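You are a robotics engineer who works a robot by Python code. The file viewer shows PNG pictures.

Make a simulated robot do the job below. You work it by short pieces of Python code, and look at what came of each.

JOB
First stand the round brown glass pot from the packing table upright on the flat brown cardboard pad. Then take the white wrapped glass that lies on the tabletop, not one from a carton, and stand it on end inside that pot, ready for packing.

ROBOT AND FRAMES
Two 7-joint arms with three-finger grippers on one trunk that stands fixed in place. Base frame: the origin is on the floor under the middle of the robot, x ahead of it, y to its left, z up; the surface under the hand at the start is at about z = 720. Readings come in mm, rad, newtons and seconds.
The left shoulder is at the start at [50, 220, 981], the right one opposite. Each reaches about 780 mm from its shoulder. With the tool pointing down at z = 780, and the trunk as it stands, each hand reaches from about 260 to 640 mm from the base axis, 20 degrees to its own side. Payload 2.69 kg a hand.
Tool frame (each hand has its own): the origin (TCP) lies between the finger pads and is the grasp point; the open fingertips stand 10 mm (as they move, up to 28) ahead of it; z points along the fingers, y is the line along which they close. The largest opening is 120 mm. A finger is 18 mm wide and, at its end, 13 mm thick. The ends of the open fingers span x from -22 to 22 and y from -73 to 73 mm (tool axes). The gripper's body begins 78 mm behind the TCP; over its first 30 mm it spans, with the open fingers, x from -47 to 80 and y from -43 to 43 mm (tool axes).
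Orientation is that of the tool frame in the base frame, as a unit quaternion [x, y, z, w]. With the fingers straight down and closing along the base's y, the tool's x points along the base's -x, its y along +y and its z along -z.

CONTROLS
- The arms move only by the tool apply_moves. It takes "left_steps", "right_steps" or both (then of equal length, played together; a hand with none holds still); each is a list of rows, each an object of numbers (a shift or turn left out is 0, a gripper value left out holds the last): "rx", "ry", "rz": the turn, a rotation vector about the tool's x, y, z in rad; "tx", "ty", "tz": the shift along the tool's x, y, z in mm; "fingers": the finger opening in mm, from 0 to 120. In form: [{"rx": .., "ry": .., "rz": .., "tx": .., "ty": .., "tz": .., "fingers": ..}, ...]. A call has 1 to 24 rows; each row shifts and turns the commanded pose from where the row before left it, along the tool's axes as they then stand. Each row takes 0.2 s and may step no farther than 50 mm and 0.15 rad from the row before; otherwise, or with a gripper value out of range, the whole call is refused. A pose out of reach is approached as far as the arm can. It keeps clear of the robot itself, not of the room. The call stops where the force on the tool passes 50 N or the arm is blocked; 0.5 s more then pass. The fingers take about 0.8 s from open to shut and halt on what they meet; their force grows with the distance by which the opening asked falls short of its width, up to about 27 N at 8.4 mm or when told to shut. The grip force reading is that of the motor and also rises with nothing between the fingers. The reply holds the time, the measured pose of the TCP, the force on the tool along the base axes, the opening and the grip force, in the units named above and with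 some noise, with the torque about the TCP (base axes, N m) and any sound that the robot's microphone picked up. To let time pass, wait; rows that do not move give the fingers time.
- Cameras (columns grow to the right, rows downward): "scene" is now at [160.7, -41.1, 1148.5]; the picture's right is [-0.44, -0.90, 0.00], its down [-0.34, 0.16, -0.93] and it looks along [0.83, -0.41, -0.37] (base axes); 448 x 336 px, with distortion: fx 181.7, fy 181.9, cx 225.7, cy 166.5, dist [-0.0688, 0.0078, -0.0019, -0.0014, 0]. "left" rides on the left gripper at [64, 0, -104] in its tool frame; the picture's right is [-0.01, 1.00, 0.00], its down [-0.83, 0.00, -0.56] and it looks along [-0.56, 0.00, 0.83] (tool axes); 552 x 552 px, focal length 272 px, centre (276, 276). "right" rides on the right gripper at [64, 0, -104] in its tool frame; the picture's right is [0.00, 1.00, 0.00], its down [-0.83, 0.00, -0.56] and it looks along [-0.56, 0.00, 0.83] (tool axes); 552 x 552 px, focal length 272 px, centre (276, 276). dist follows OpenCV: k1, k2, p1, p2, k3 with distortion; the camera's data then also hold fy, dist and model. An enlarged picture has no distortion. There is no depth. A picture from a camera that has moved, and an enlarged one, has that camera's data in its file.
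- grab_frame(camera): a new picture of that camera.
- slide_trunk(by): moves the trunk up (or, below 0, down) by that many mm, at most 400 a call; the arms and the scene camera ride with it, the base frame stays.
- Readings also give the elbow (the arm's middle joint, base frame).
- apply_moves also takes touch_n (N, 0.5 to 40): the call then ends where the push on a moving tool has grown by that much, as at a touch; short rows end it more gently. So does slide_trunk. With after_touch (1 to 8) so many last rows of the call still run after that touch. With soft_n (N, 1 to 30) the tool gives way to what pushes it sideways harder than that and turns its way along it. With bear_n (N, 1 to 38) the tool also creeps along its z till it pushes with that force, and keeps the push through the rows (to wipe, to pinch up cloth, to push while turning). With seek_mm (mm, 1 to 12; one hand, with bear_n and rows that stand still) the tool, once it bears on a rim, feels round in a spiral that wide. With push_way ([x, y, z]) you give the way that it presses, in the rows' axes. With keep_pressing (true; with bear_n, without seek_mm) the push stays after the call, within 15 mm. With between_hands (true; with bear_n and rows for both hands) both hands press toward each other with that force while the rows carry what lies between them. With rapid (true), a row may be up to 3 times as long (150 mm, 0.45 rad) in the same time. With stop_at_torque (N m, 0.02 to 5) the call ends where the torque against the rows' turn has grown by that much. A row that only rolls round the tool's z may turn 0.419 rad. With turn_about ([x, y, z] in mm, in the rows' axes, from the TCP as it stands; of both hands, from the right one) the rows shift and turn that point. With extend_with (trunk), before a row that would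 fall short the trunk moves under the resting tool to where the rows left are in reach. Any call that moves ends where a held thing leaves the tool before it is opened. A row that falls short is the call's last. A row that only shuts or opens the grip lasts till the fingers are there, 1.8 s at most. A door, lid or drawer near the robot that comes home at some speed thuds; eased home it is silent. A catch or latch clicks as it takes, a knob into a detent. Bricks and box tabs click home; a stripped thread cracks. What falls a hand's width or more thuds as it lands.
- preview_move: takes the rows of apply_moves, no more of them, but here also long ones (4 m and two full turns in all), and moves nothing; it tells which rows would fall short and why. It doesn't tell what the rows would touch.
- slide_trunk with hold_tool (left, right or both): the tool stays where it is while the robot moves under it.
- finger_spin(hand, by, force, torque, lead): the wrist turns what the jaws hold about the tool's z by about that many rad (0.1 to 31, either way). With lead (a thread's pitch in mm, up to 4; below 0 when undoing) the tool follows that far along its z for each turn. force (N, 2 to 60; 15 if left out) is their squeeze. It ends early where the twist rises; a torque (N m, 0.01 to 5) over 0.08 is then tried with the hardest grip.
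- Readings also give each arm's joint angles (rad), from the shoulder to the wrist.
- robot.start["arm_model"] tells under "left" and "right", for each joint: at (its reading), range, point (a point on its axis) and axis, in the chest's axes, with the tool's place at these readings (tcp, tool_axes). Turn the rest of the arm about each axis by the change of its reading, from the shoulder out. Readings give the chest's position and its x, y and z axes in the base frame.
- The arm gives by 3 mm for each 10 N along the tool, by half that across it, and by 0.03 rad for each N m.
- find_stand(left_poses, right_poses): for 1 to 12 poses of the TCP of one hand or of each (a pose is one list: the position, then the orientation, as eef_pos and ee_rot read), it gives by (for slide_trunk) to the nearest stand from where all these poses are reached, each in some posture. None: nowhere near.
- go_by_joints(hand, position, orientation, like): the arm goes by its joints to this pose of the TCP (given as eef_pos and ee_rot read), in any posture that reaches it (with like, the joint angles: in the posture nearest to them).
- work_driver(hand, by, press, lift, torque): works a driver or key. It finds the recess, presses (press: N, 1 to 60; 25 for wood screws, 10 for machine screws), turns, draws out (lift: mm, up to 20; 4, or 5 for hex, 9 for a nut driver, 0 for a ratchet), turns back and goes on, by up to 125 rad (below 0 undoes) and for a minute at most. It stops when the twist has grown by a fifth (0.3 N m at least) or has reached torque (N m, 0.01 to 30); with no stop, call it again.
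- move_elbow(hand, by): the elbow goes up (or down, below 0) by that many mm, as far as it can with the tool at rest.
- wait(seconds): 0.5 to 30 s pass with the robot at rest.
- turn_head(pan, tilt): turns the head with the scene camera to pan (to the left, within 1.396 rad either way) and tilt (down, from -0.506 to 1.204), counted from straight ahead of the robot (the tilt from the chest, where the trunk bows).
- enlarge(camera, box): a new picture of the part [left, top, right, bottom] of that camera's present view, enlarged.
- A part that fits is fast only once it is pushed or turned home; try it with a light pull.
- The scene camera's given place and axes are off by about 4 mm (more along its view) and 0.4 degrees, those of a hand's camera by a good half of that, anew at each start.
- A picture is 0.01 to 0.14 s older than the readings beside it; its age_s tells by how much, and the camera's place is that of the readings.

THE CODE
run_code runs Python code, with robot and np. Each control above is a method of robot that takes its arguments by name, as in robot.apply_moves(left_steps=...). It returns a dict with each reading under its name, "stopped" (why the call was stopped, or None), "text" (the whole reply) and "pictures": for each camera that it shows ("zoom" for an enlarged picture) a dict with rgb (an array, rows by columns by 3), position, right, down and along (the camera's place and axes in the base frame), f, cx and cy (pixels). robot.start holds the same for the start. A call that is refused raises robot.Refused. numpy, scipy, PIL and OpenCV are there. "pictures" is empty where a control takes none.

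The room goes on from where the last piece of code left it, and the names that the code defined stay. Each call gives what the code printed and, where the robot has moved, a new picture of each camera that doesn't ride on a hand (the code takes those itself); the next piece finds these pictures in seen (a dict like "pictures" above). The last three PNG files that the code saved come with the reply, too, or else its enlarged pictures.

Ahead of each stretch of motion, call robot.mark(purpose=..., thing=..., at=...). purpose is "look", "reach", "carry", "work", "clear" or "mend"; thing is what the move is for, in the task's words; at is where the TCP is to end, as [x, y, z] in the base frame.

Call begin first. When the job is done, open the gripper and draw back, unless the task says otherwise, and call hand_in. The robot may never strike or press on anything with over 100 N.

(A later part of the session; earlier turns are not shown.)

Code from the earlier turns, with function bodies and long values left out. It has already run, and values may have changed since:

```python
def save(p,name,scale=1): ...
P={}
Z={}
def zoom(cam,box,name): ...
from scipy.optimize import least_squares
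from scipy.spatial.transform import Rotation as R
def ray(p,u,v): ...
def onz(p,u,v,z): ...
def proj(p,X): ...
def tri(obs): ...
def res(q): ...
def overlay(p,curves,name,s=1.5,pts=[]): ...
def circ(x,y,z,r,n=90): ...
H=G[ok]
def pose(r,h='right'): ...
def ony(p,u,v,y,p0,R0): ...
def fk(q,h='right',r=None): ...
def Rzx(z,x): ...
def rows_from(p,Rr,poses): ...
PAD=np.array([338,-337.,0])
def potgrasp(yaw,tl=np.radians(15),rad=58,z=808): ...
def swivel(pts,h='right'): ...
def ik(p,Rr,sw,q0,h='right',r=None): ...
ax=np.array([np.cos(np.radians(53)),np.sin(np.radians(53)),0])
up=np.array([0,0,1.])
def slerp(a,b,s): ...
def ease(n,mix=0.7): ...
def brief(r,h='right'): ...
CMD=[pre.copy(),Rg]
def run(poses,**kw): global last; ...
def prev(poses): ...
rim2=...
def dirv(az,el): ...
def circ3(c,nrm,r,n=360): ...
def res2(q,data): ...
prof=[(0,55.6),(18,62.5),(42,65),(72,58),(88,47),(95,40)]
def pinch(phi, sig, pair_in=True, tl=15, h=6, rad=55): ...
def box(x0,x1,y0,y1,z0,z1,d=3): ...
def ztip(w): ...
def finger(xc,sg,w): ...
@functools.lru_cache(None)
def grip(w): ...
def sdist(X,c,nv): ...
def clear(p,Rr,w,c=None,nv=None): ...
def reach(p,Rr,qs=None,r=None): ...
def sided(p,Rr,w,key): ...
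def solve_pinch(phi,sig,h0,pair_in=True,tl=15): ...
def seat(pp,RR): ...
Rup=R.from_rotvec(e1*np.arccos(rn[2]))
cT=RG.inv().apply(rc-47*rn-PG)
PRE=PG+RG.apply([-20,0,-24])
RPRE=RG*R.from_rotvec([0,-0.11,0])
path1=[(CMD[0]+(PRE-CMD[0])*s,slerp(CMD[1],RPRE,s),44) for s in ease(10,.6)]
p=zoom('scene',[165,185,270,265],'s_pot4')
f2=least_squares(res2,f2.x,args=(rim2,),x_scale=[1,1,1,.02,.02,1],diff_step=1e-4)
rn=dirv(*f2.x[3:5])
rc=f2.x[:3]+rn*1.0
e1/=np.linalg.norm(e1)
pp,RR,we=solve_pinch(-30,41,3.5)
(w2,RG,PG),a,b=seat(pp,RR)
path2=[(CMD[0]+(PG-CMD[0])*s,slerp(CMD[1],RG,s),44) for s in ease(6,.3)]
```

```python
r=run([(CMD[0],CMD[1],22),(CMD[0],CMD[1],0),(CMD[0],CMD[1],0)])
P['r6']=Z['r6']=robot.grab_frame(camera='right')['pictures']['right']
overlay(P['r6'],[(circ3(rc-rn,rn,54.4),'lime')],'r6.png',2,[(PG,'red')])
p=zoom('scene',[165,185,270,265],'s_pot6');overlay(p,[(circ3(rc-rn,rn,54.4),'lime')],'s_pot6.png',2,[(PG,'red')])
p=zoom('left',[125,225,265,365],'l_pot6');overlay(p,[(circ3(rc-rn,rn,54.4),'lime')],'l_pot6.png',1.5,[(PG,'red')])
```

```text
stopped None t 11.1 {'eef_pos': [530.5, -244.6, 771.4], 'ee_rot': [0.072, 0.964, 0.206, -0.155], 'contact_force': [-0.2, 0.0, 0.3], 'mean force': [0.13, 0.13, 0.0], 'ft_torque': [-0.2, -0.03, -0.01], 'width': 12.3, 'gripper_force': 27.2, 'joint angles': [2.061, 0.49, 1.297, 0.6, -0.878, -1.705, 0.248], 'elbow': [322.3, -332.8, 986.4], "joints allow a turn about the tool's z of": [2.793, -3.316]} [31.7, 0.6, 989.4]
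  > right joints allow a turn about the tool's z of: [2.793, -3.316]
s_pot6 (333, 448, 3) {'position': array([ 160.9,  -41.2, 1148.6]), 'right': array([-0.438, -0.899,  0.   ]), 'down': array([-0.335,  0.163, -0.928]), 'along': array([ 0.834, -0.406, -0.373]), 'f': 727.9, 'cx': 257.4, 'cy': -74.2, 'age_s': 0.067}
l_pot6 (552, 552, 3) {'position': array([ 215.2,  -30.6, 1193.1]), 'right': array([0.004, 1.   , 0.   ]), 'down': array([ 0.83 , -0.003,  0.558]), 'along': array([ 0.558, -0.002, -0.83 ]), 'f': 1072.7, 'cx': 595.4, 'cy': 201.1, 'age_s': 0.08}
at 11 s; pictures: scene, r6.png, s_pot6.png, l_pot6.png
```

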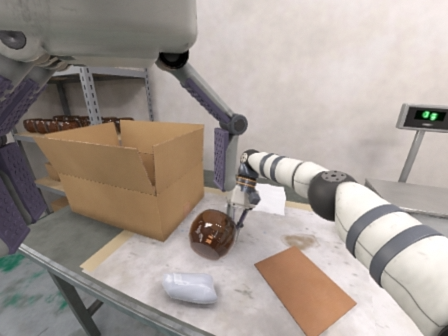

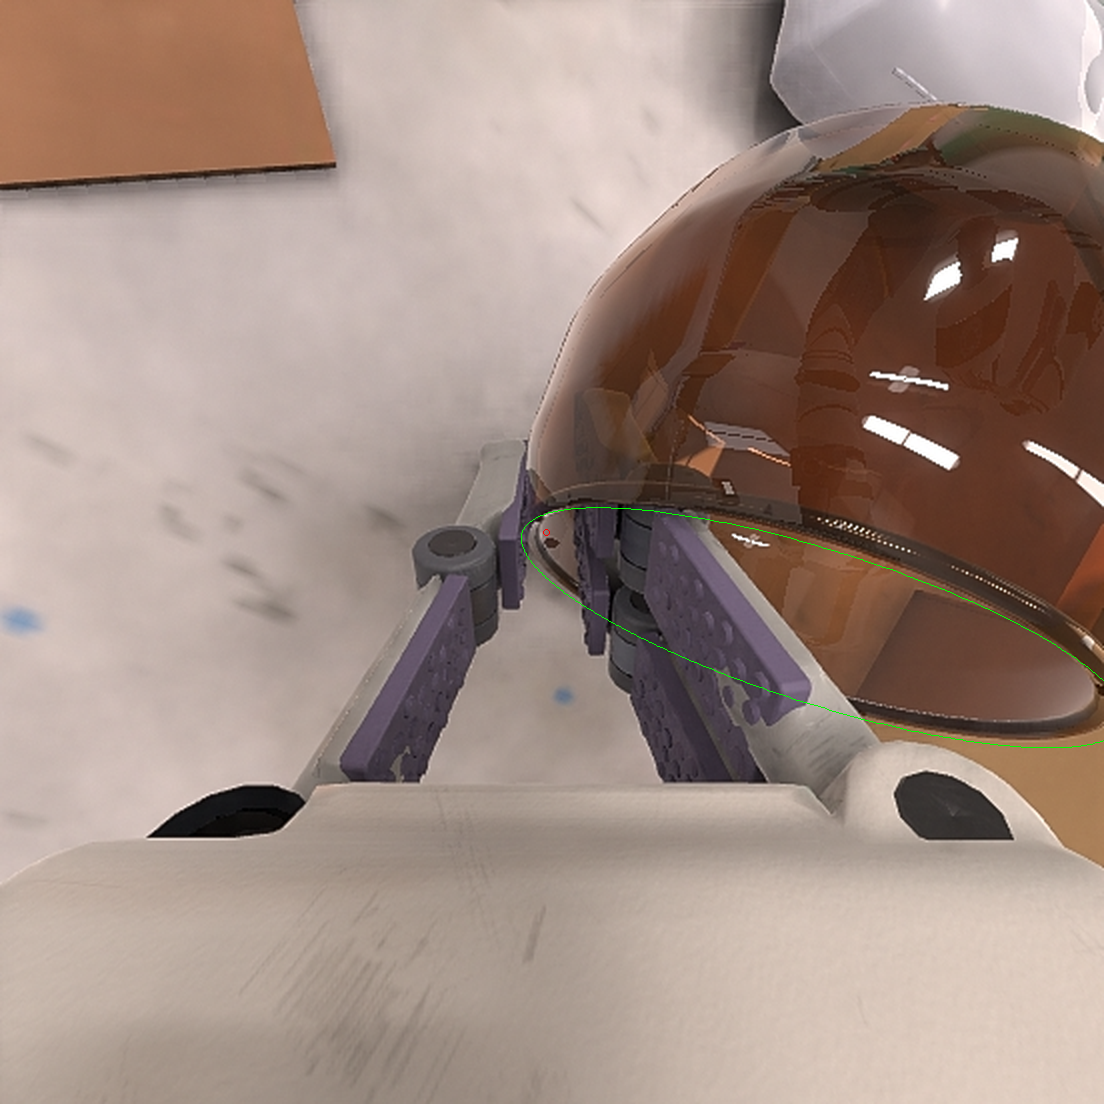

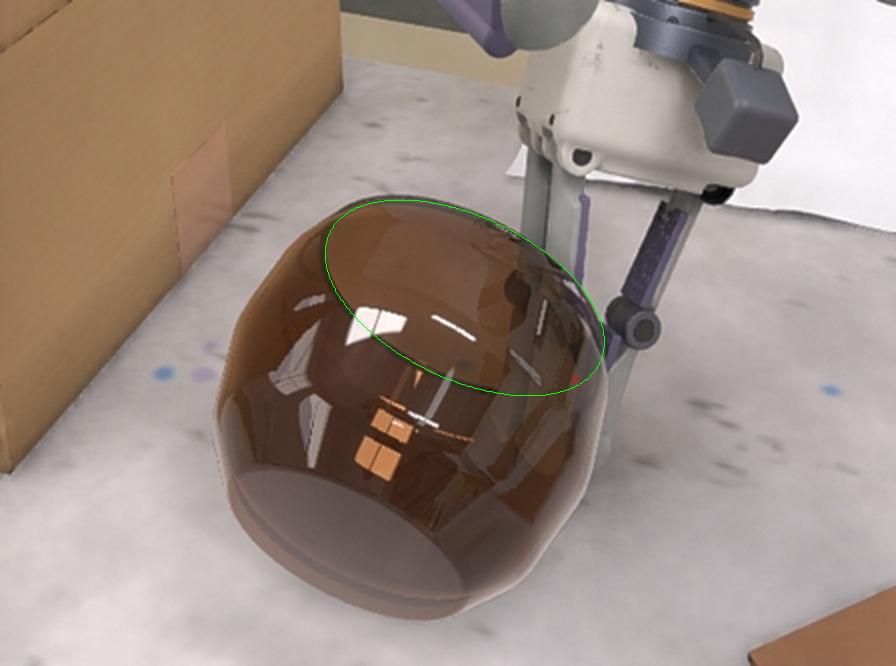

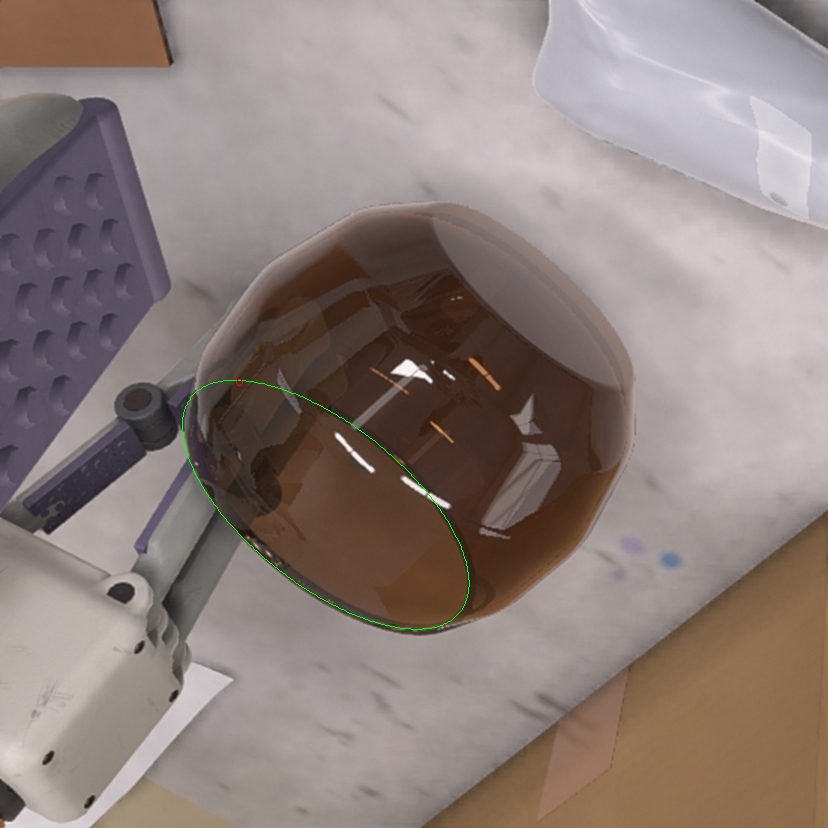

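```python
Rup=R.from_rotvec(e1*np.arccos(rn[2]))
c0=rc-47*rn; cT=RG.inv().apply(c0-PG); nT=RG.inv().apply(rn)
RF=R.from_euler('z',-72,degrees=True)*Rup*RG
c1=PAD+[0,0,723+48+22]
def carry(s):
    c=c0+(c1-c0)*s+np.array([0.64,-0.77,0])*20*np.sin(np.pi*s)
    c[2]=c0[2]+24*(1-np.exp(-s/0.04))+(c1[2]-c0[2]-24)*s**3
    Rs=slerp(RG,RF,s);return c-Rs.apply(cT),Rs,0
pa=[carry(s) for s in (0.004,0.015,0.035,0.06,0.085,0.10)]
pb=[carry(0.1+0.9*s) for s in ease(20,.7)]
for p_,R_,w in pa+pb[::3]+pb[-1:]:
    nv=R_.apply(nT);cc=p_+R_.apply(cT)+47*nv
    print(p_.round(),'W',(p_-220*R_.apply([0,0,1])).round(),np.linalg.norm(p_-220*R_.apply([0,0,1])-[50,-220,981]).round(),'low',min(circ3(cc-nv*h,nv,r_)[:,2].min() for h,r_ in prof).round())
prev(pa+pb[1::2]+[(pb[-1][0]-[0,0,25],RF,0)])
print(max(np.linalg.norm([x['rx'],x['ry'],x['rz']]) for x in rows_from(*CMD,pa+pb)))
```

```text
[ 528. -246.  775.] W [ 587. -338.  966.] 550.0 low 725.0
[ 526. -248.  781.] W [ 583. -338.  974.] 546.0 low 730.0
[ 521. -253.  789.] W [ 576. -338.  985.] 539.0 low 736.0
[ 516. -258.  796.] W [ 567. -338.  995.] 531.0 low 741.0
[ 511. -263.  801.] W [ 559. -338. 1002.] 523.0 low 743.0
[ 507. -266.  803.] W [ 554. -338. 1006.] 518.0 low 744.0
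[ 503. -270.  806.] W [ 548. -337. 1010.] 512.0 low 745.0
[ 481. -289.  815.] W [ 515. -331. 1028.] 481.0 low 746.0
[ 445. -311.  827.] W [ 470. -313. 1046.] 435.0 low 746.0
[ 401. -329.  837.] W [ 423. -282. 1051.] 384.0 low 744.0
[ 356. -337.  841.] W [ 384. -245. 1039.] 340.0 low 744.0
[ 317. -339.  840.] W [ 357. -213. 1016.] 309.0 low 744.0
[ 292. -339.  836.] W [ 344. -195.  995.] 295.0 low 745.0
[ 288. -339.  835.] W [ 341. -192.  990.] 293.0 low 745.0
every row is in reach
0.10548505985623052
at 11 s; pictures: scene
```

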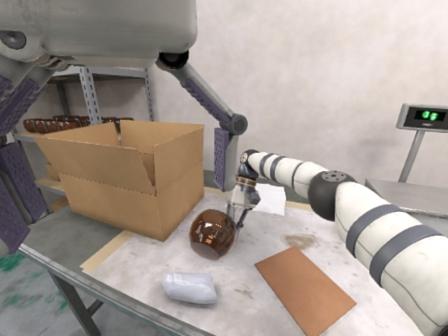

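```python
robot.mark(purpose='carry',thing='round brown glass pot',at=(pb[-1][0]-[0,0,22]).tolist())
r=run(pa)
def potnow(r):
    p_,R_=pose(r);nv=R_.apply(nT);return p_+R_.apply(cT)+47*nv,nv
P['r7']=Z['r7']=robot.grab_frame(camera='right')['pictures']['right']
cc,nv=potnow(r)
overlay(P['r7'],[(circ3(cc-nv,nv,54.4),'lime')],'r7.png',2)
p=zoom('scene',[175,185,280,265],'s_pot7');overlay(p,[(circ3(cc-nv,nv,54.4),'lime'),(circ3(cc-95*nv,nv,40),'lime')],'s_pot7.png',2)
```

```text
stopped None t 12.7 {'eef_pos': [508.2, -264.8, 804.7], 'ee_rot': [0.132, 0.971, 0.147, -0.131], 'contact_force': [0.8, -0.4, -2.6], 'ft_torque': [-0.17, 0.01, 0.02], 'width': 12.3, 'gripper_force': 26.5, 'joint angles': [2.229, 0.682, 1.227, 0.998, -0.942, -1.613, 0.538], 'elbow': [288.8, -381.0, 1024.2], "joints allow a turn about the tool's z of": [2.618, -3.491]} [31.7, 0.5, 989.4]
  > right joints allow a turn about the tool's z of: [2.618, -3.491]
s_pot7 (333, 448, 3) {'position': array([ 160.8,  -41.2, 1148.6]), 'right': array([-0.438, -0.899,  0.   ]), 'down': array([-0.335,  0.163, -0.928]), 'along': array([ 0.834, -0.406, -0.373]), 'f': 727.9, 'cx': 215.7, 'cy': -74.2, 'age_s': 0.079}
at 13 s; pictures: scene, r7.png, s_pot7.png
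```

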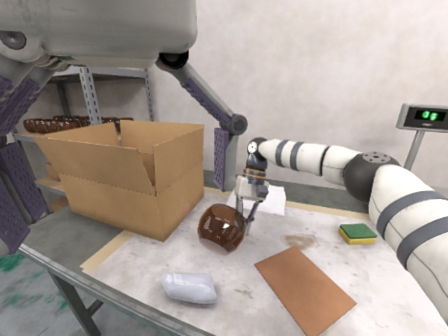

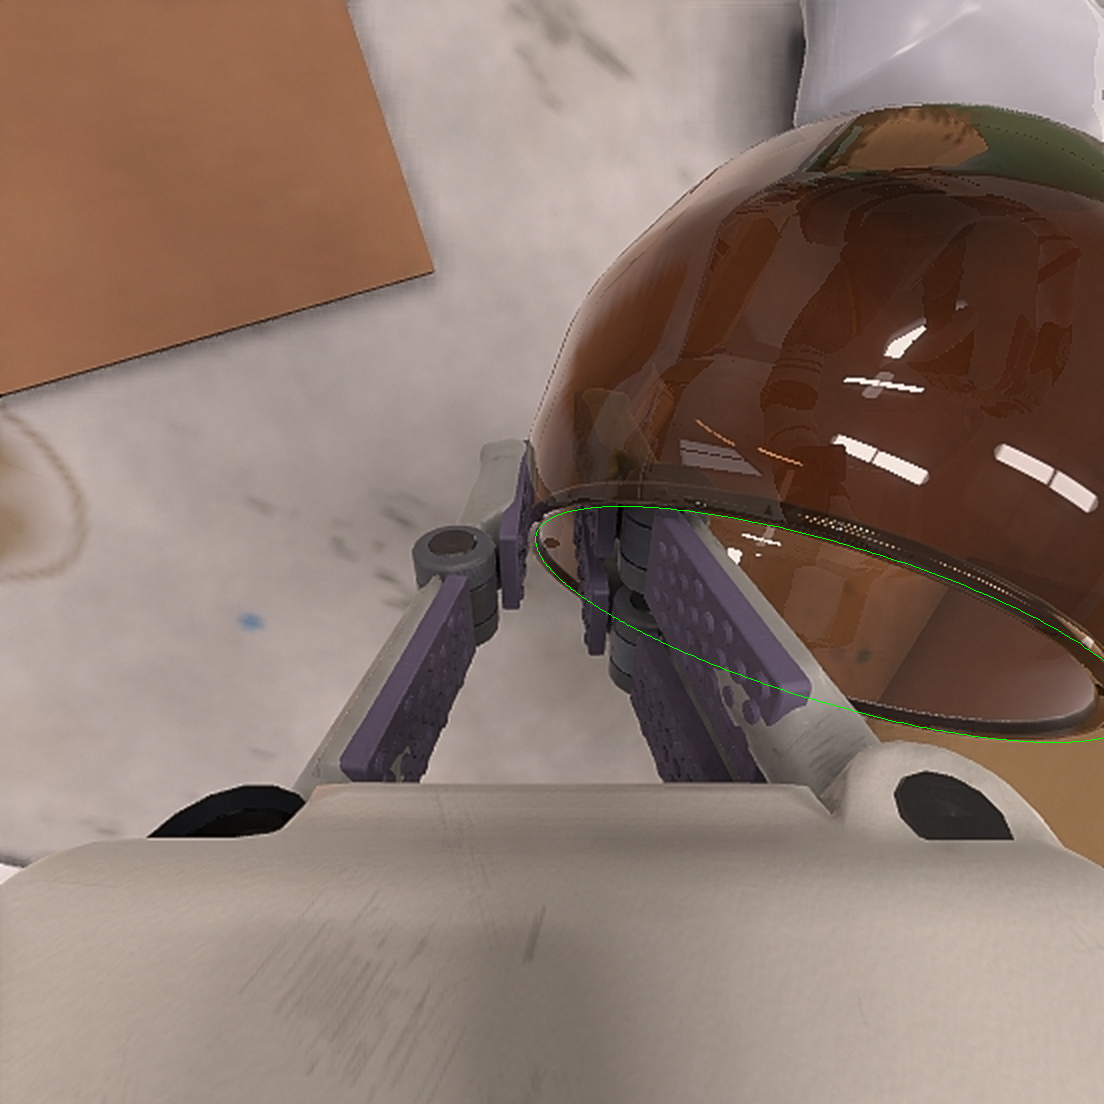

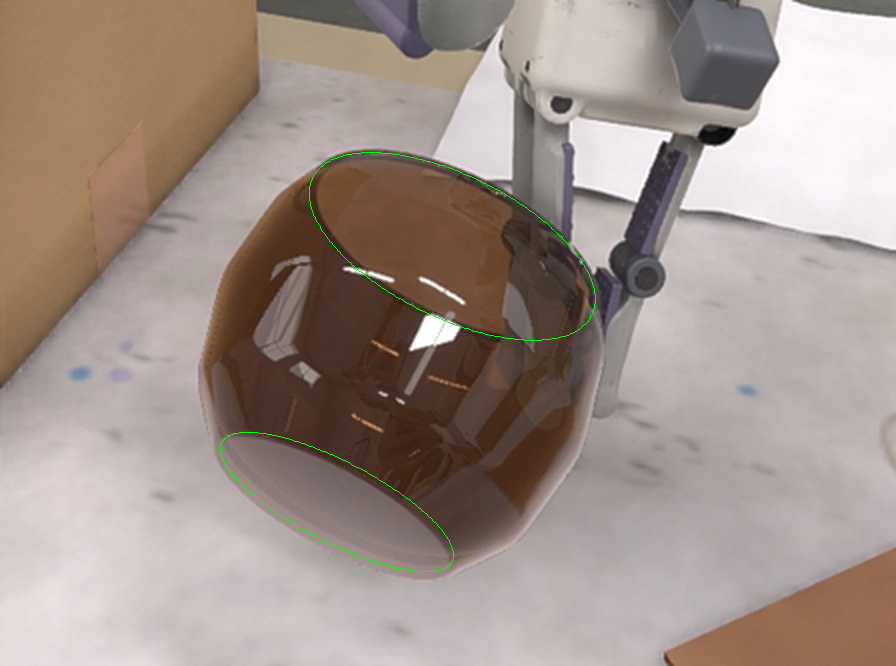

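```python
r=run(pb)
P['r8']=Z['r8']=robot.grab_frame(camera='right')['pictures']['right']
cc,nv=potnow(r);print(cc,nv)
cur=[(circ3(cc-nv,nv,54.4),'lime'),(circ3(cc-95*nv,nv,40),'lime')]
overlay(P['r8'],cur,'r8.png',2)
p=zoom('scene',[240,210,370,320],'s_pot8');overlay(p,cur,'s_pot8.png',2)
p=zoom('left',[0,110,170,280],'l_pot8');overlay(p,cur,'l_pot8.png',1.5)
```

```text
stopped None t 17.1 {'eef_pos': [289.1, -339.1, 836.3], 'ee_rot': [0.572, 0.726, -0.362, 0.12], 'contact_force': [0.5, 1.1, -2.2], 'ft_torque': [-0.01, 0.14, 0.02], 'width': 12.3, 'gripper_force': 26.4, 'joint angles': [2.71, 0.777, 0.789, 2.248, -1.325, -1.878, 2.555], 'elbow': [231.8, -412.7, 1109.0], "joints allow a turn about the tool's z of": [0.524, -5.585]} [31.5, 0.5, 989.8]
  > right joints allow a turn about the tool's z of: [0.524, -5.585]
[ 339.022 -337.23   841.069] [-0.001 -0.006  1.   ]
s_pot8 (333, 448, 3) {'position': array([ 160.6,  -41.2, 1149.1]), 'right': array([-0.438, -0.899,  0.   ]), 'down': array([-0.335,  0.163, -0.928]), 'along': array([ 0.834, -0.406, -0.373]), 'f': 475.7, 'cx': -5.2, 'cy': -114.7, 'age_s': 0.093}
l_pot8 (552, 552, 3) {'position': array([ 215.3,  -30.6, 1193. ]), 'right': array([0.004, 1.   , 0.   ]), 'down': array([ 0.83 , -0.003,  0.558]), 'along': array([ 0.558, -0.002, -0.83 ]), 'f': 883.4, 'cx': 896.2, 'cy': 539.0, 'age_s': 0.072}
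at 17 s; pictures: scene, r8.png, s_pot8.png, l_pot8.png
```

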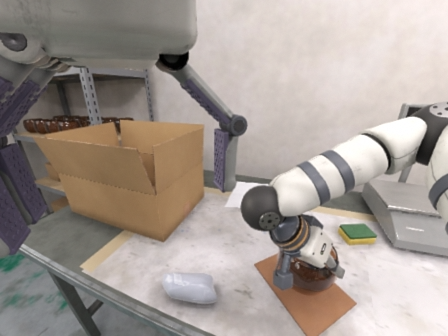

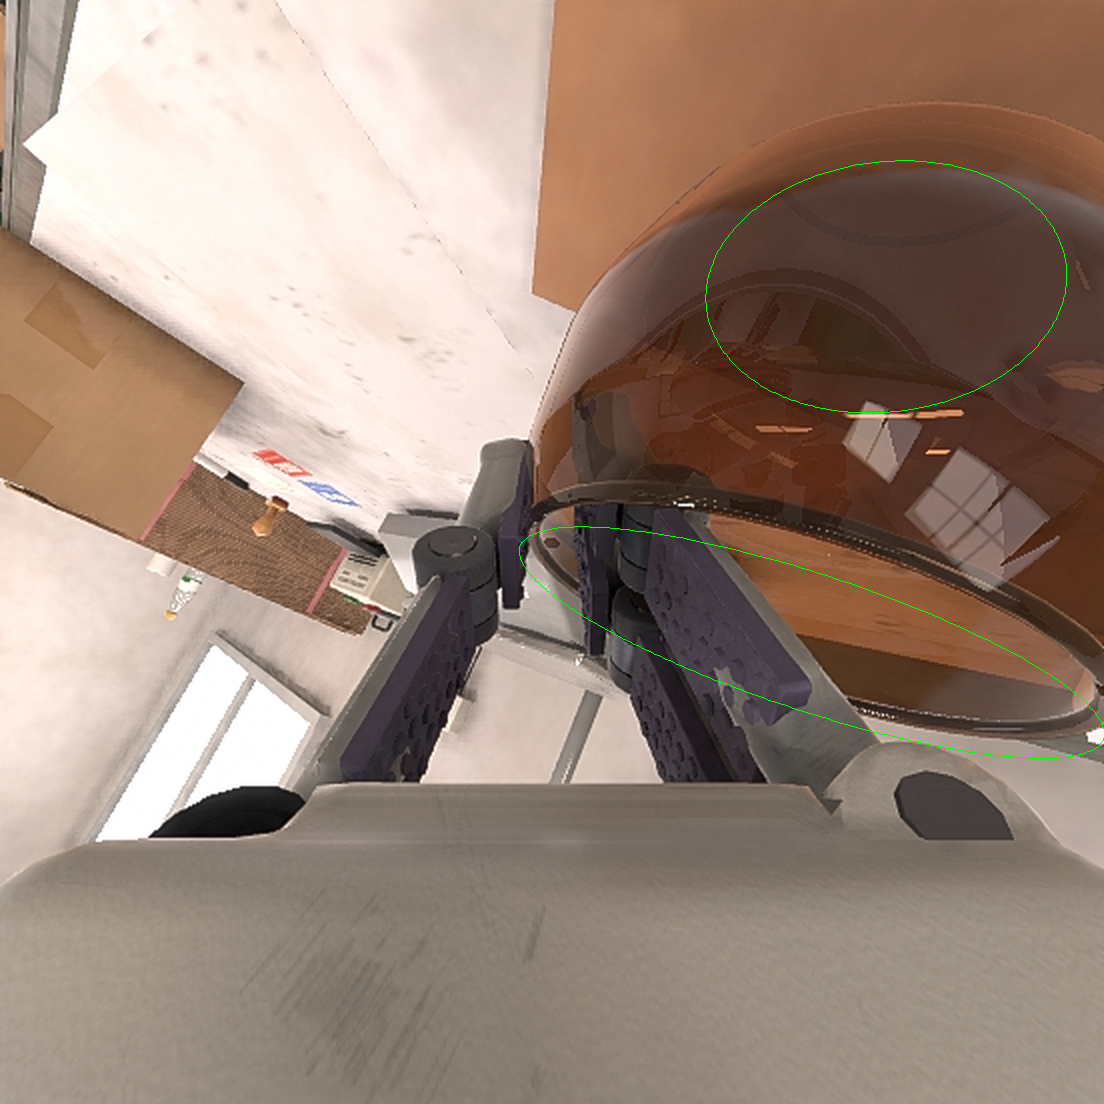

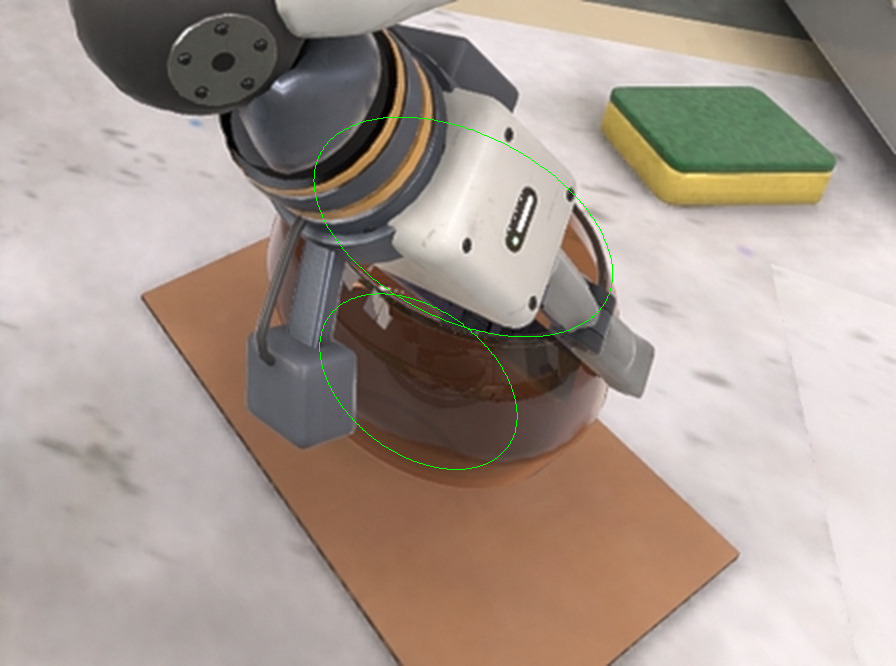

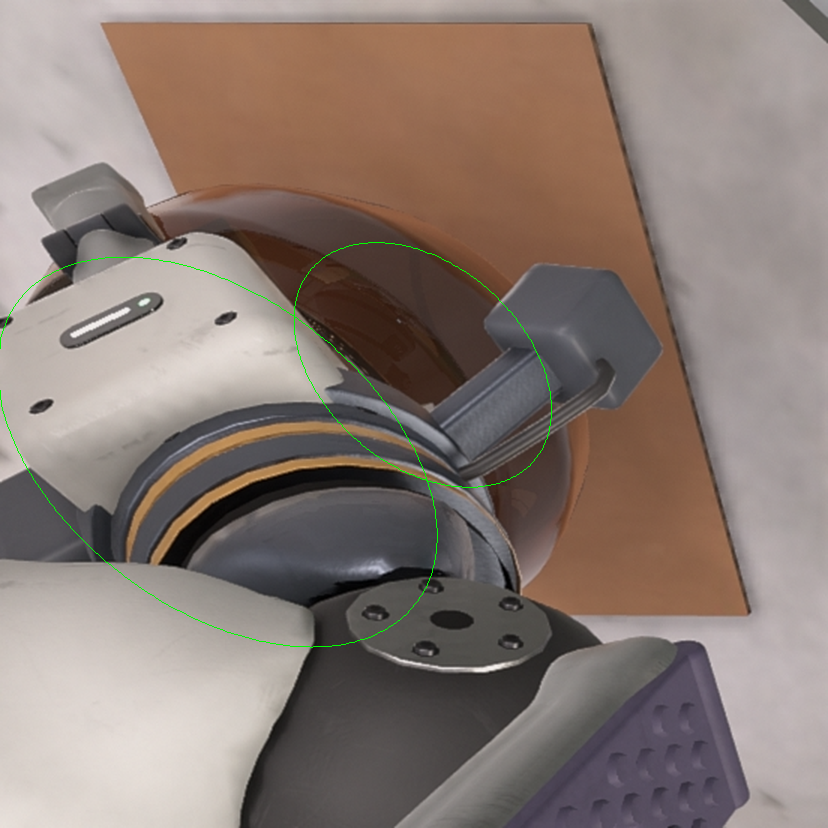

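```python
dz=np.cumsum([3,5,5,3,2,1.5,1.5,1.5,1.5,1.5,1.5,1.5])
r=run([(CMD[0]-[0,0,d],CMD[1],0) for d in dz],touch_n=3.5)
P['r9']=Z['r9']=robot.grab_frame(camera='right')['pictures']['right']
cc,nv=potnow(r);print(cc,nv)
cur=[(circ3(cc-nv,nv,54.4),'lime'),(circ3(cc-95*nv,nv,40),'lime')]
overlay(P['r9'],cur,'r9.png',1.5)
p=zoom('scene',[240,210,370,320],'s_pot9');overlay(p,cur,'s_pot9.png',2)
```

```text
stopped stopped in row 8 (right hand): the force on the tool changed by as much as was asked; the commanded pose now lies on the row's line, as far along as the tool got t 19.1 {'eef_pos': [287.1, -339.4, 817.2], 'ee_rot': [0.572, 0.724, -0.365, 0.121], 'contact_force': [0.3, -0.5, -2.5], 'ft_torque': [-0.02, 0.16, 0.07], 'width': 12.3, 'gripper_force': 26.5, 'joint angles': [2.684, 0.747, 0.738, 2.253, -1.358, -1.817, 2.583], 'elbow': [240.2, -405.6, 1106.1], "joints allow a turn about the tool's z of": [0.524, -5.585]} [32.4, -0.4, 990.0]
  > right joints allow a turn about the tool's z of: [0.524, -5.585]
  > stopped in row 8 (right hand): the force on the tool changed by as much as was asked; the commanded pose now lies on the row's line, as far along as the tool got
[ 337.034 -337.611  821.881] [0.001 0.001 1.   ]
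s_pot9 (333, 448, 3) {'position': array([ 160.3,  -41.1, 1149.6]), 'right': array([-0.438, -0.899,  0.   ]), 'down': array([-0.335,  0.163, -0.928]), 'along': array([ 0.834, -0.406, -0.373]), 'f': 475.7, 'cx': -5.2, 'cy': -114.7, 'age_s': 0.068}
at 19 s; pictures: scene, r9.png, s_pot9.png
```

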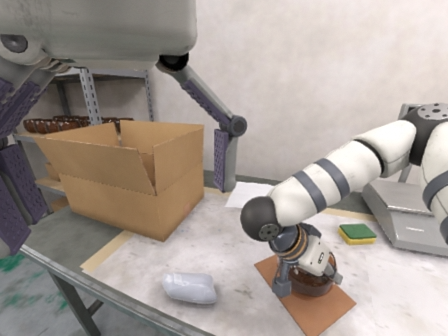

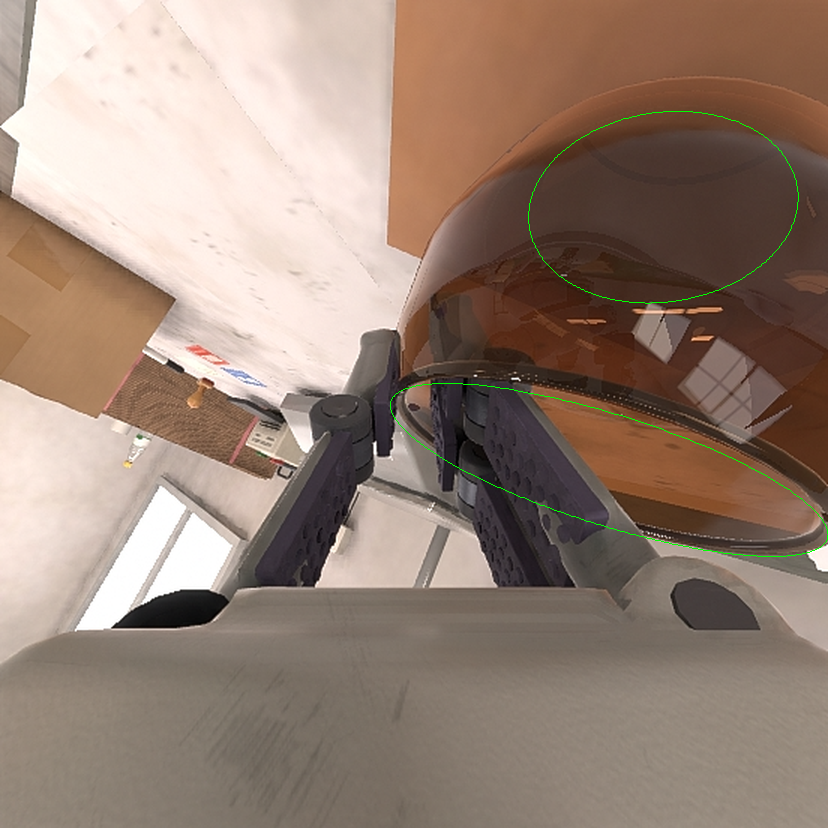

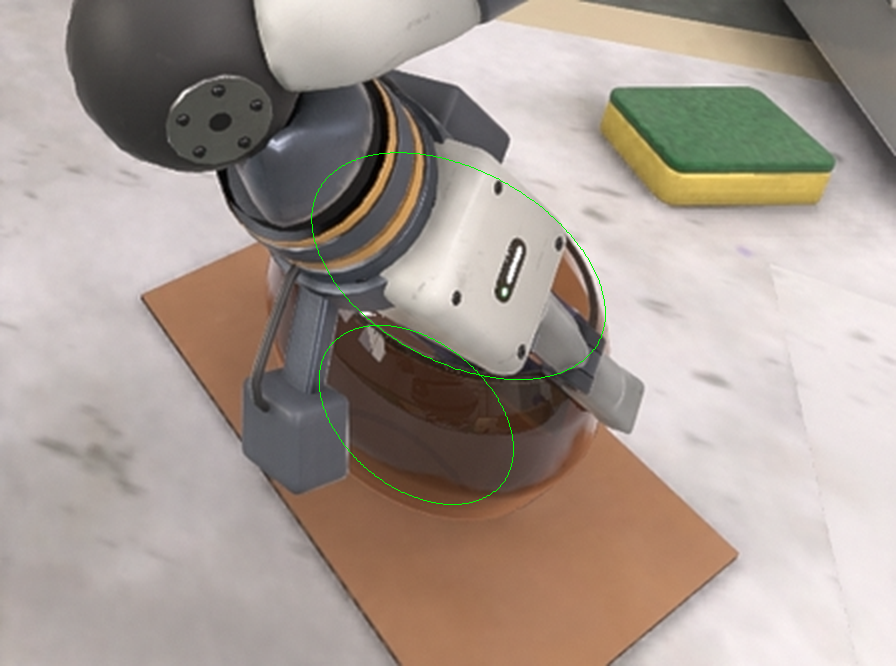

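```python
r=run([(CMD[0]-[0,0,d],CMD[1],0) for d in (1,2,2,2,2)])
```

```text
stopped None t 20.2 {'eef_pos': [288.6, -339.0, 816.8], 'ee_rot': [0.572, 0.725, -0.365, 0.123], 'contact_force': [-0.2, -2.2, 3.7], 'mean force': [-0.89, -1.35, 3.51], 'ft_torque': [-0.02, 0.13, -0.01], 'width': 12.3, 'gripper_force': 26.5, 'joint angles': [2.683, 0.742, 0.738, 2.251, -1.356, -1.815, 2.585], 'elbow': [241.3, -404.5, 1107.6], "joints allow a turn about the tool's z of": [0.524, -5.585]} [32.2, -0.4, 990.0]
  > right joints allow a turn about the tool's z of: [0.524, -5.585]
at 20 s; pictures: scene
```

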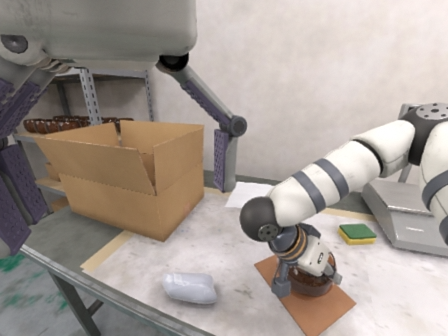

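```python
p=zoom('left',[200,192,292,284],'l_gl2')
rc,rn=np.array([338.3,-337.3,820.5]),np.array([0,0,1.])
GC=np.array([432,-87,0.]);side=np.array([ax[1],-ax[0],0])
al=np.radians(48)
Rgl=Rzx(ax*np.sin(al)-up*np.cos(al),-ax*np.cos(al)-up*np.sin(al));pgl=GC-37*ax+1*side+[0,0,762]
pS,RS=CMD[0].copy(),CMD[1]
outv=RS.apply([-30,0,-42]);print(outv)
rel=[(pS+[0,0,1],RS,44),(pS+[0,0,2],RS,44),(pS+[0,0,2],RS,44),(pS+[0,0,3],RS,44)]+[(pS+[0,0,3]+outv*s,RS,44) for s in (.1,.3,.55,.8,1)]
print([min(clear(*x).values()) for x in rel])
pA=rel[-1][0];pB=pgl-50*Rgl.apply([0,0,1])+[0,0,25];print(pA,pB,np.degrees((RS.inv()*Rgl).magnitude()))
tr=[(pA+(pB-pA)*s+[0,0,22*np.sin(np.pi*s)]+np.array([30,0,0])*np.sin(np.pi*s),slerp(RS,Rgl,s),int(44+(92-44)*min(1,s*1.5))) for s in ease(23,.4)]
for p_,R_,w in tr[::2]:
    W=p_-220*R_.apply([0,0,1]);print(p_.round(),W.round(),np.linalg.norm(W-[50,-220,981]).round(),min(clear(p_,R_,w).values()))
print(max(np.linalg.norm([x['rx'],x['ry'],x['rz']]) for x in rows_from(pA,RS,tr)))
Rins=R.from_rotvec(-side*np.pi/2)*Rgl;print(R.from_rotvec(-side*np.pi/2).apply(ax))
prev(rel[-1:]+tr[::2]+[(pgl,Rgl),(pgl+[0,0,60],slerp(Rgl,Rins,.15)),(np.array([380,-220,920.]),slerp(Rgl,Rins,.6)),(PAD+[5,8,950],Rins),(PAD+[5,8,835],Rins)])
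```

```text
l_gl2 (552, 552, 3) {'position': array([ 215. ,  -30.5, 1193.1]), 'right': array([0.004, 1.   , 0.   ]), 'down': array([ 0.83 , -0.003,  0.558]), 'along': array([ 0.558, -0.002, -0.83 ]), 'f': 1632.3, 'cx': 456.0, 'cy': 504.0, 'age_s': 0.07}
[19.661  5.818 47.366]
[3.2, 3.8, 3.8, 4.3, 7.4, 11.2, 17.6, 22.3, 28.1]
[ 306.761 -333.582  865.566] [ 388.17  -146.826  820.457] 140.64949169438955
[ 312. -328.  866.] [ 354. -180. 1023.] 309.0 29.4
[ 324. -315.  868.] [ 338. -168. 1030.] 297.0 17.2
[ 337. -300.  869.] [ 319. -159. 1037.] 281.0 3.3
[ 351. -283.  870.] [ 298. -157. 1042.] 263.0 21.4
[ 364. -264.  869.] [ 279. -163. 1044.] 244.0 35.1
[ 375. -245.  866.] [ 263. -176. 1042.] 225.0 27.6
[ 383. -226.  861.] [ 252. -195. 1035.] 211.0 27.8
[ 387. -207.  853.] [ 249. -217. 1024.] 203.0 43.3
[ 389. -189.  845.] [ 253. -238. 1010.] 205.0 54.7
[ 390. -172.  836.] [ 262. -256.  994.] 216.0 37.8
[ 389. -158.  827.] [ 276. -269.  980.] 231.0 27.2
[ 388. -147.  820.] [ 290. -277.  968.] 247.0 19.3
0.1280359989604587
[ 0.  0. -1.]
right hand would fall short: row 8, 9, 10, 11, 12, 13, 14, 15 (row 8: joint 4 at its end (1 is at the shoulder); short by 21.0 mm and 0.244 rad; another posture of the arm reaches the last pose; with extend_with the robot looks for a place from which the rows are in reach)
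at 20 s; pictures: scene, l_gl2.png
```

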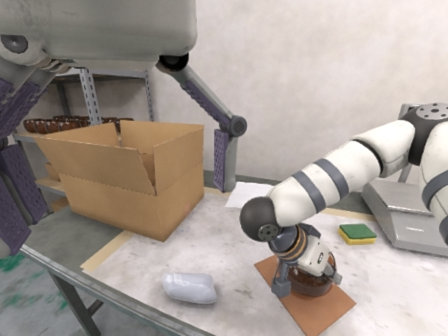

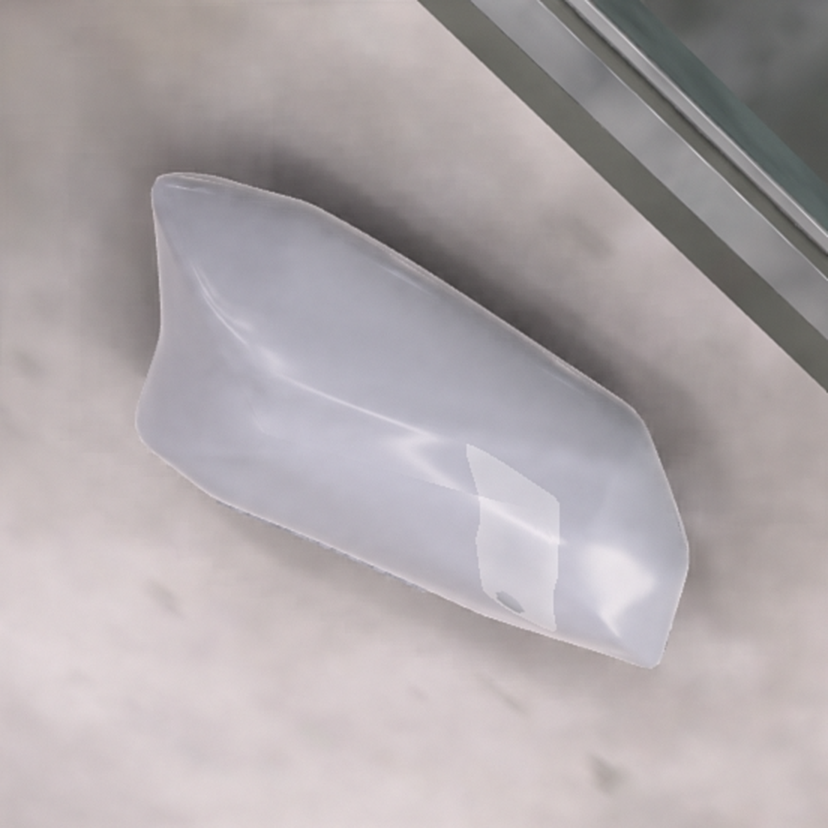

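```python
rel=[(pS+[0,0,1],RS,44),(pS+[0,0,2],RS,44),(pS+[0,0,2],RS,44),(pS+[0,0,3],RS,44)]+[(pS+[0,0,3]+outv*s,RS,44) for s in (.12,.35,.65,.95,1.2)]
pA=rel[-1][0];pB=pgl-32*Rgl.apply([0,0,1])+[0,0,32]
WA=pA-220*RS.apply([0,0,1]);WB=pB-220*Rgl.apply([0,0,1])
def trf(s):
    R_=slerp(RS,Rgl,s);W=WA+(WB-WA)*s+np.array([-8,0,62])*np.sin(np.pi*s**0.85)
    return W+220*R_.apply([0,0,1]),R_,int(44+(90-44)*min(1,s*1.5))
tr=[trf(s) for s in ease(22,.4)]
for p_,R_,w in tr[1::2]:
    W=p_-220*R_.apply([0,0,1]);print(p_.round(),W.round(),np.linalg.norm(W-[50,-220,981]).round(),min(clear(p_,R_,w).values()),np.linalg.norm(W-[279,-103,1090]).round())
rw=rows_from(pA,RS,tr);print(max(np.linalg.norm([x['rx'],x['ry'],x['rz']]) for x in rw),max(np.linalg.norm([x['tx'],x['ty'],x['tz']]) for x in rw))
prev(rel[-1:]+tr[1::2]+[(pgl,Rgl),(pgl+[0,0,60],slerp(Rgl,Rins,.15)),(np.array([380,-220,920.]),slerp(Rgl,Rins,.6)),(PAD+[5,8,950],Rins),(PAD+[5,8,835],Rins)])
```

```text
[ 330. -339.  884.] [ 357. -191. 1044.] 315.0 40.9 126.0
[ 355. -342.  890.] [ 350. -197. 1055.] 310.0 26.5 123.0
[ 382. -338.  893.] [ 342. -205. 1063.] 304.0 30.1 123.0
[ 410. -324.  892.] [ 334. -213. 1066.] 297.0 46.8 125.0
[ 433. -300.  886.] [ 327. -222. 1062.] 288.0 56.0 131.0
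[ 447. -270.  876.] [ 320. -231. 1051.] 279.0 66.0 139.0
[ 452. -236.  864.] [ 314. -239. 1035.] 270.0 61.3 151.0
[ 446. -203.  850.] [ 309. -248. 1016.] 262.0 44.6 165.0
[ 433. -174.  837.] [ 304. -255.  996.] 257.0 33.3 181.0
[ 415. -152.  825.] [ 301. -262.  977.] 254.0 28.9 196.0
[ 396. -136.  815.] [ 298. -267.  963.] 253.0 23.5 208.0
0.13371357047028934 18.36466532323352
every row is in reach
at 20 s; pictures: scene
```

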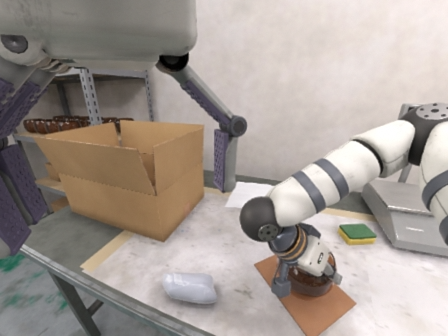

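```python
from scipy.spatial import cKDTree
BODY=np.vstack([box(-47,47,-43,43,-170,-78,7),box(47,100,-20,20,-140,-85,7)]);grip.cache_clear()
TH=cKDTree(H[H[:,2]<=784])
def cgl(p_,R_,w): return round(min(TH.query(p_+R_.apply(v))[0].min() for v in grip(w).values()),1)
pB=pgl-30*Rgl.apply([0,0,1])+[0,0,44];WB=pB-220*Rgl.apply([0,0,1])
def trf(s):
    R_=slerp(RS,Rgl,s);W=WA+(WB-WA)*s+np.array([-8,0,66])*np.sin(np.pi*s**0.8)
    return W+220*R_.apply([0,0,1]),R_,int(44+(90-44)*min(1,s*1.5))
tr=[trf(s) for s in ease(22,.4)]
for p_,R_,w in tr: print(p_.round(),min(clear(p_,R_,w).values()),cgl(p_,R_,w))
print('grasp',clear(pgl,Rgl,90),cgl(pgl,Rgl,90),min((pgl+Rgl.apply(v))[:,2].min() for v in grip(58).values()))
prev(rel[-1:]+tr[1::2]+[(pgl,Rgl)])
```

```text
[ 319. -336.  883.] 46.1 139.0
[ 330. -339.  889.] 44.8 146.4
[ 341. -341.  893.] 37.7 153.2
[ 354. -342.  897.] 32.9 159.3
[ 368. -341.  900.] 32.6 164.4
[ 382. -337.  901.] 38.0 168.4
[ 396. -331.  901.] 44.1 170.9
[ 410. -323.  900.] 53.1 172.1
[ 422. -313.  898.] 61.9 161.8
[ 433. -300.  895.] 63.6 147.5
[ 442. -285.  890.] 66.9 131.0
[ 448. -269.  885.] 71.8 113.4
[ 452. -252.  879.] 67.9 95.7
[ 453. -235.  872.] 58.8 77.6
[ 451. -218.  866.] 49.5 60.9
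[ 447. -202.  859.] 40.7 46.4
[ 441. -187.  852.] 33.1 36.2
[ 434. -173.  846.] 27.6 30.0
[ 425. -161.  840.] 25.0 24.6
[ 415. -150.  835.] 22.7 19.7
[ 406. -142.  830.] 20.1 20.6
[ 397. -135.  826.] 17.4 28.0
grasp {'s': 131.0, 'a': 157.6, 'b': 171.5, 'rest': 8.3} 12.6 727.506700846323
every row is in reach
at 20 s; pictures: scene
```

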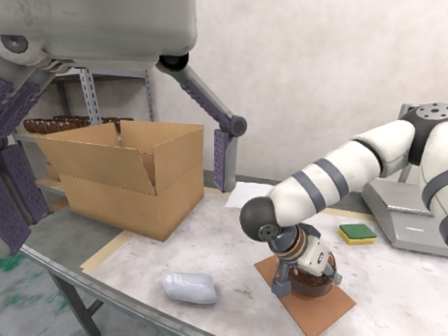

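```python
robot.mark(purpose='clear',thing='round brown glass pot',at=pA.tolist())
r=run(rel)
p_,R_=pose(r)
alo=np.array([-.56,0,.83]);dn=np.array([-.83,0,-.56]);rt=np.array([0,1,0.]);L=np.array([64,0,-104.])
def sq(d,h=15): return np.array([L-alo*d+dn*a*h+rt*b*h for a,b in((1,1),(1,-1),(-1,-1),(-1,1),(1,1))])
cur=[(circ3(rc-rn,rn,54.4),'lime'),(p_+R_.apply(sq(0)),'red'),(p_+R_.apply(sq(30)),'red')]
p=zoom('scene',[235,190,385,320],'s_pot10');overlay(p,cur,'s_pot10.png',2)
P['r10']=Z['r10']=robot.grab_frame(camera='right')['pictures']['right'];overlay(P['r10'],cur[:1],'r10.png',1.5)
```

```text
stopped None t 22.5 {'eef_pos': [311.1, -331.0, 876.4], 'ee_rot': [0.572, 0.725, -0.364, 0.122], 'contact_force': [-1.0, -0.1, -0.1], 'ft_torque': [0.03, -0.02, 0.0], 'width': 44.4, 'gripper_force': 0.0, 'joint angles': [2.8, 0.712, 0.808, 2.133, -1.246, -1.925, 2.443], 'elbow': [229.3, -395.1, 1131.7], "joints allow a turn about the tool's z of": [0.524, -5.411]} [32.4, 1.0, 989.9]
  > right joints allow a turn about the tool's z of: [0.524, -5.411]
s_pot10 (333, 448, 3) {'position': array([ 160.7,  -41.1, 1148.7]), 'right': array([-0.438, -0.899,  0.   ]), 'down': array([-0.335,  0.163, -0.928]), 'along': array([ 0.834, -0.406, -0.373]), 'f': 405.5, 'cx': 13.7, 'cy': -52.6, 'age_s': 0.073}
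at 22 s; pictures: scene, s_pot10.png, r10.png
```

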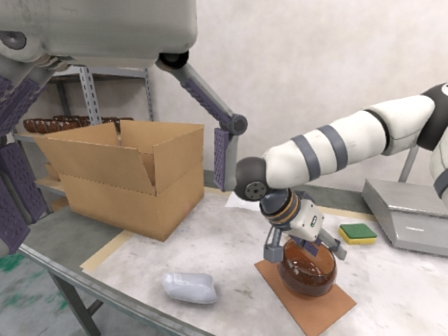

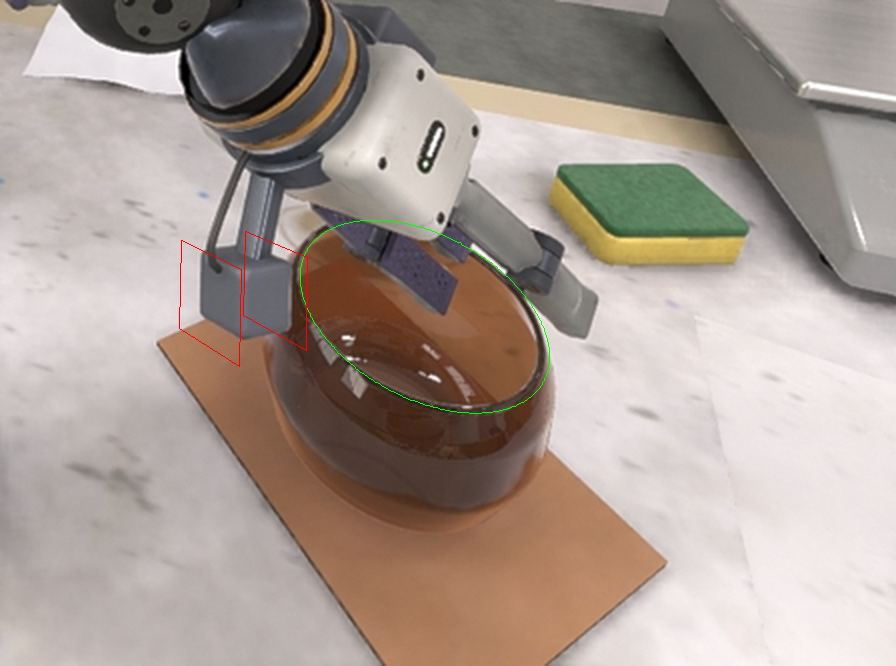

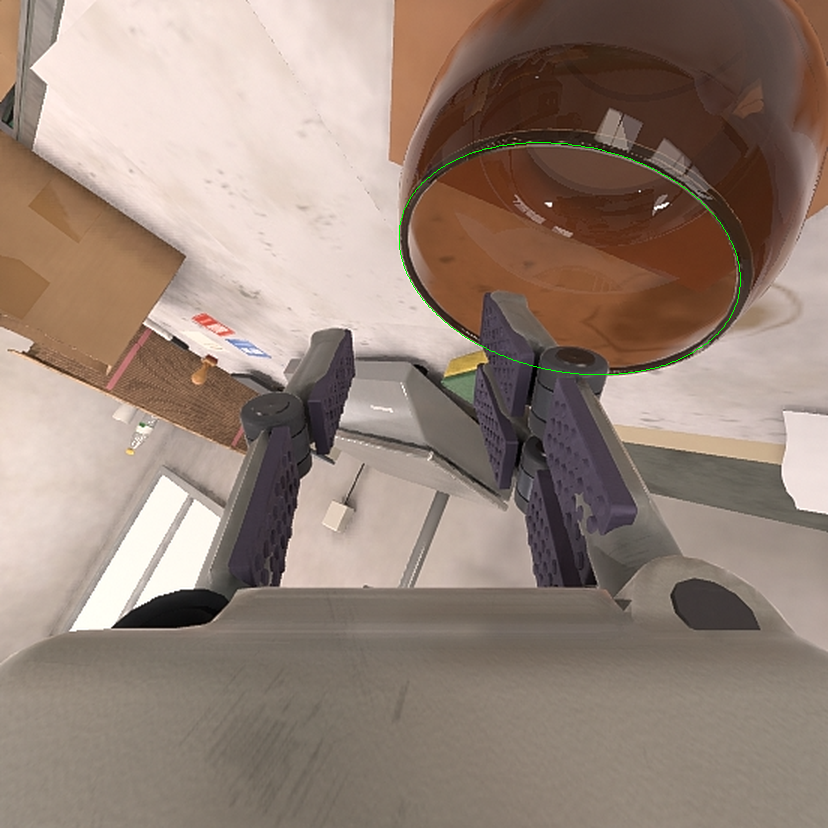

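```python
robot.mark(purpose='reach',thing='white wrapped glass',at=pgl.tolist())
r=run(tr)
P['r11']=Z['r11']=robot.grab_frame(camera='right')['pictures']['right']
overlay(P['r11'],[(np.array([GC-65*ax+[0,0,752],GC+70*ax+[0,0,752]]),'lime')],'r11.png',2,[(pgl,'red')])
p=zoom('left',[0,120,160,280],'l_pot11')
p=zoom('left',[200,192,292,284],'l_gl11')
```

```text
stopped None t 27.3 {'eef_pos': [398.6, -133.7, 826.1], 'ee_rot': [-0.407, 0.818, 0.18, 0.364], 'contact_force': [-0.2, 0.5, 0.2], 'ft_torque': [-0.04, -0.02, -0.03], 'width': 88.8, 'gripper_force': 0.1, 'joint angles': [2.48, 1.257, 1.021, 2.412, -1.817, -0.586, 0.349], 'elbow': [158.0, -490.3, 1020.3], "joints allow a turn about the tool's z of": [2.618, -3.491]} [32.2, -0.1, 991.3]
  > right joints allow a turn about the tool's z of: [2.618, -3.491]
l_pot11 (552, 552, 3) {'position': array([ 215.1,  -30.4, 1193.2]), 'right': array([ 0.004,  1.   , -0.   ]), 'down': array([ 0.83 , -0.003,  0.558]), 'along': array([ 0.558, -0.002, -0.83 ]), 'f': 938.6, 'cx': 952.2, 'cy': 538.2, 'age_s': 0.065}
l_gl11 (552, 552, 3) {'position': array([ 215.1,  -30.4, 1193.2]), 'right': array([ 0.004,  1.   , -0.   ]), 'down': array([ 0.83 , -0.003,  0.558]), 'along': array([ 0.558, -0.002, -0.83 ]), 'f': 1632.3, 'cx': 456.0, 'cy': 504.0, 'age_s': 0.065}
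at 27 s; pictures: scene, r11.png, l_pot11.png, l_gl11.png
```

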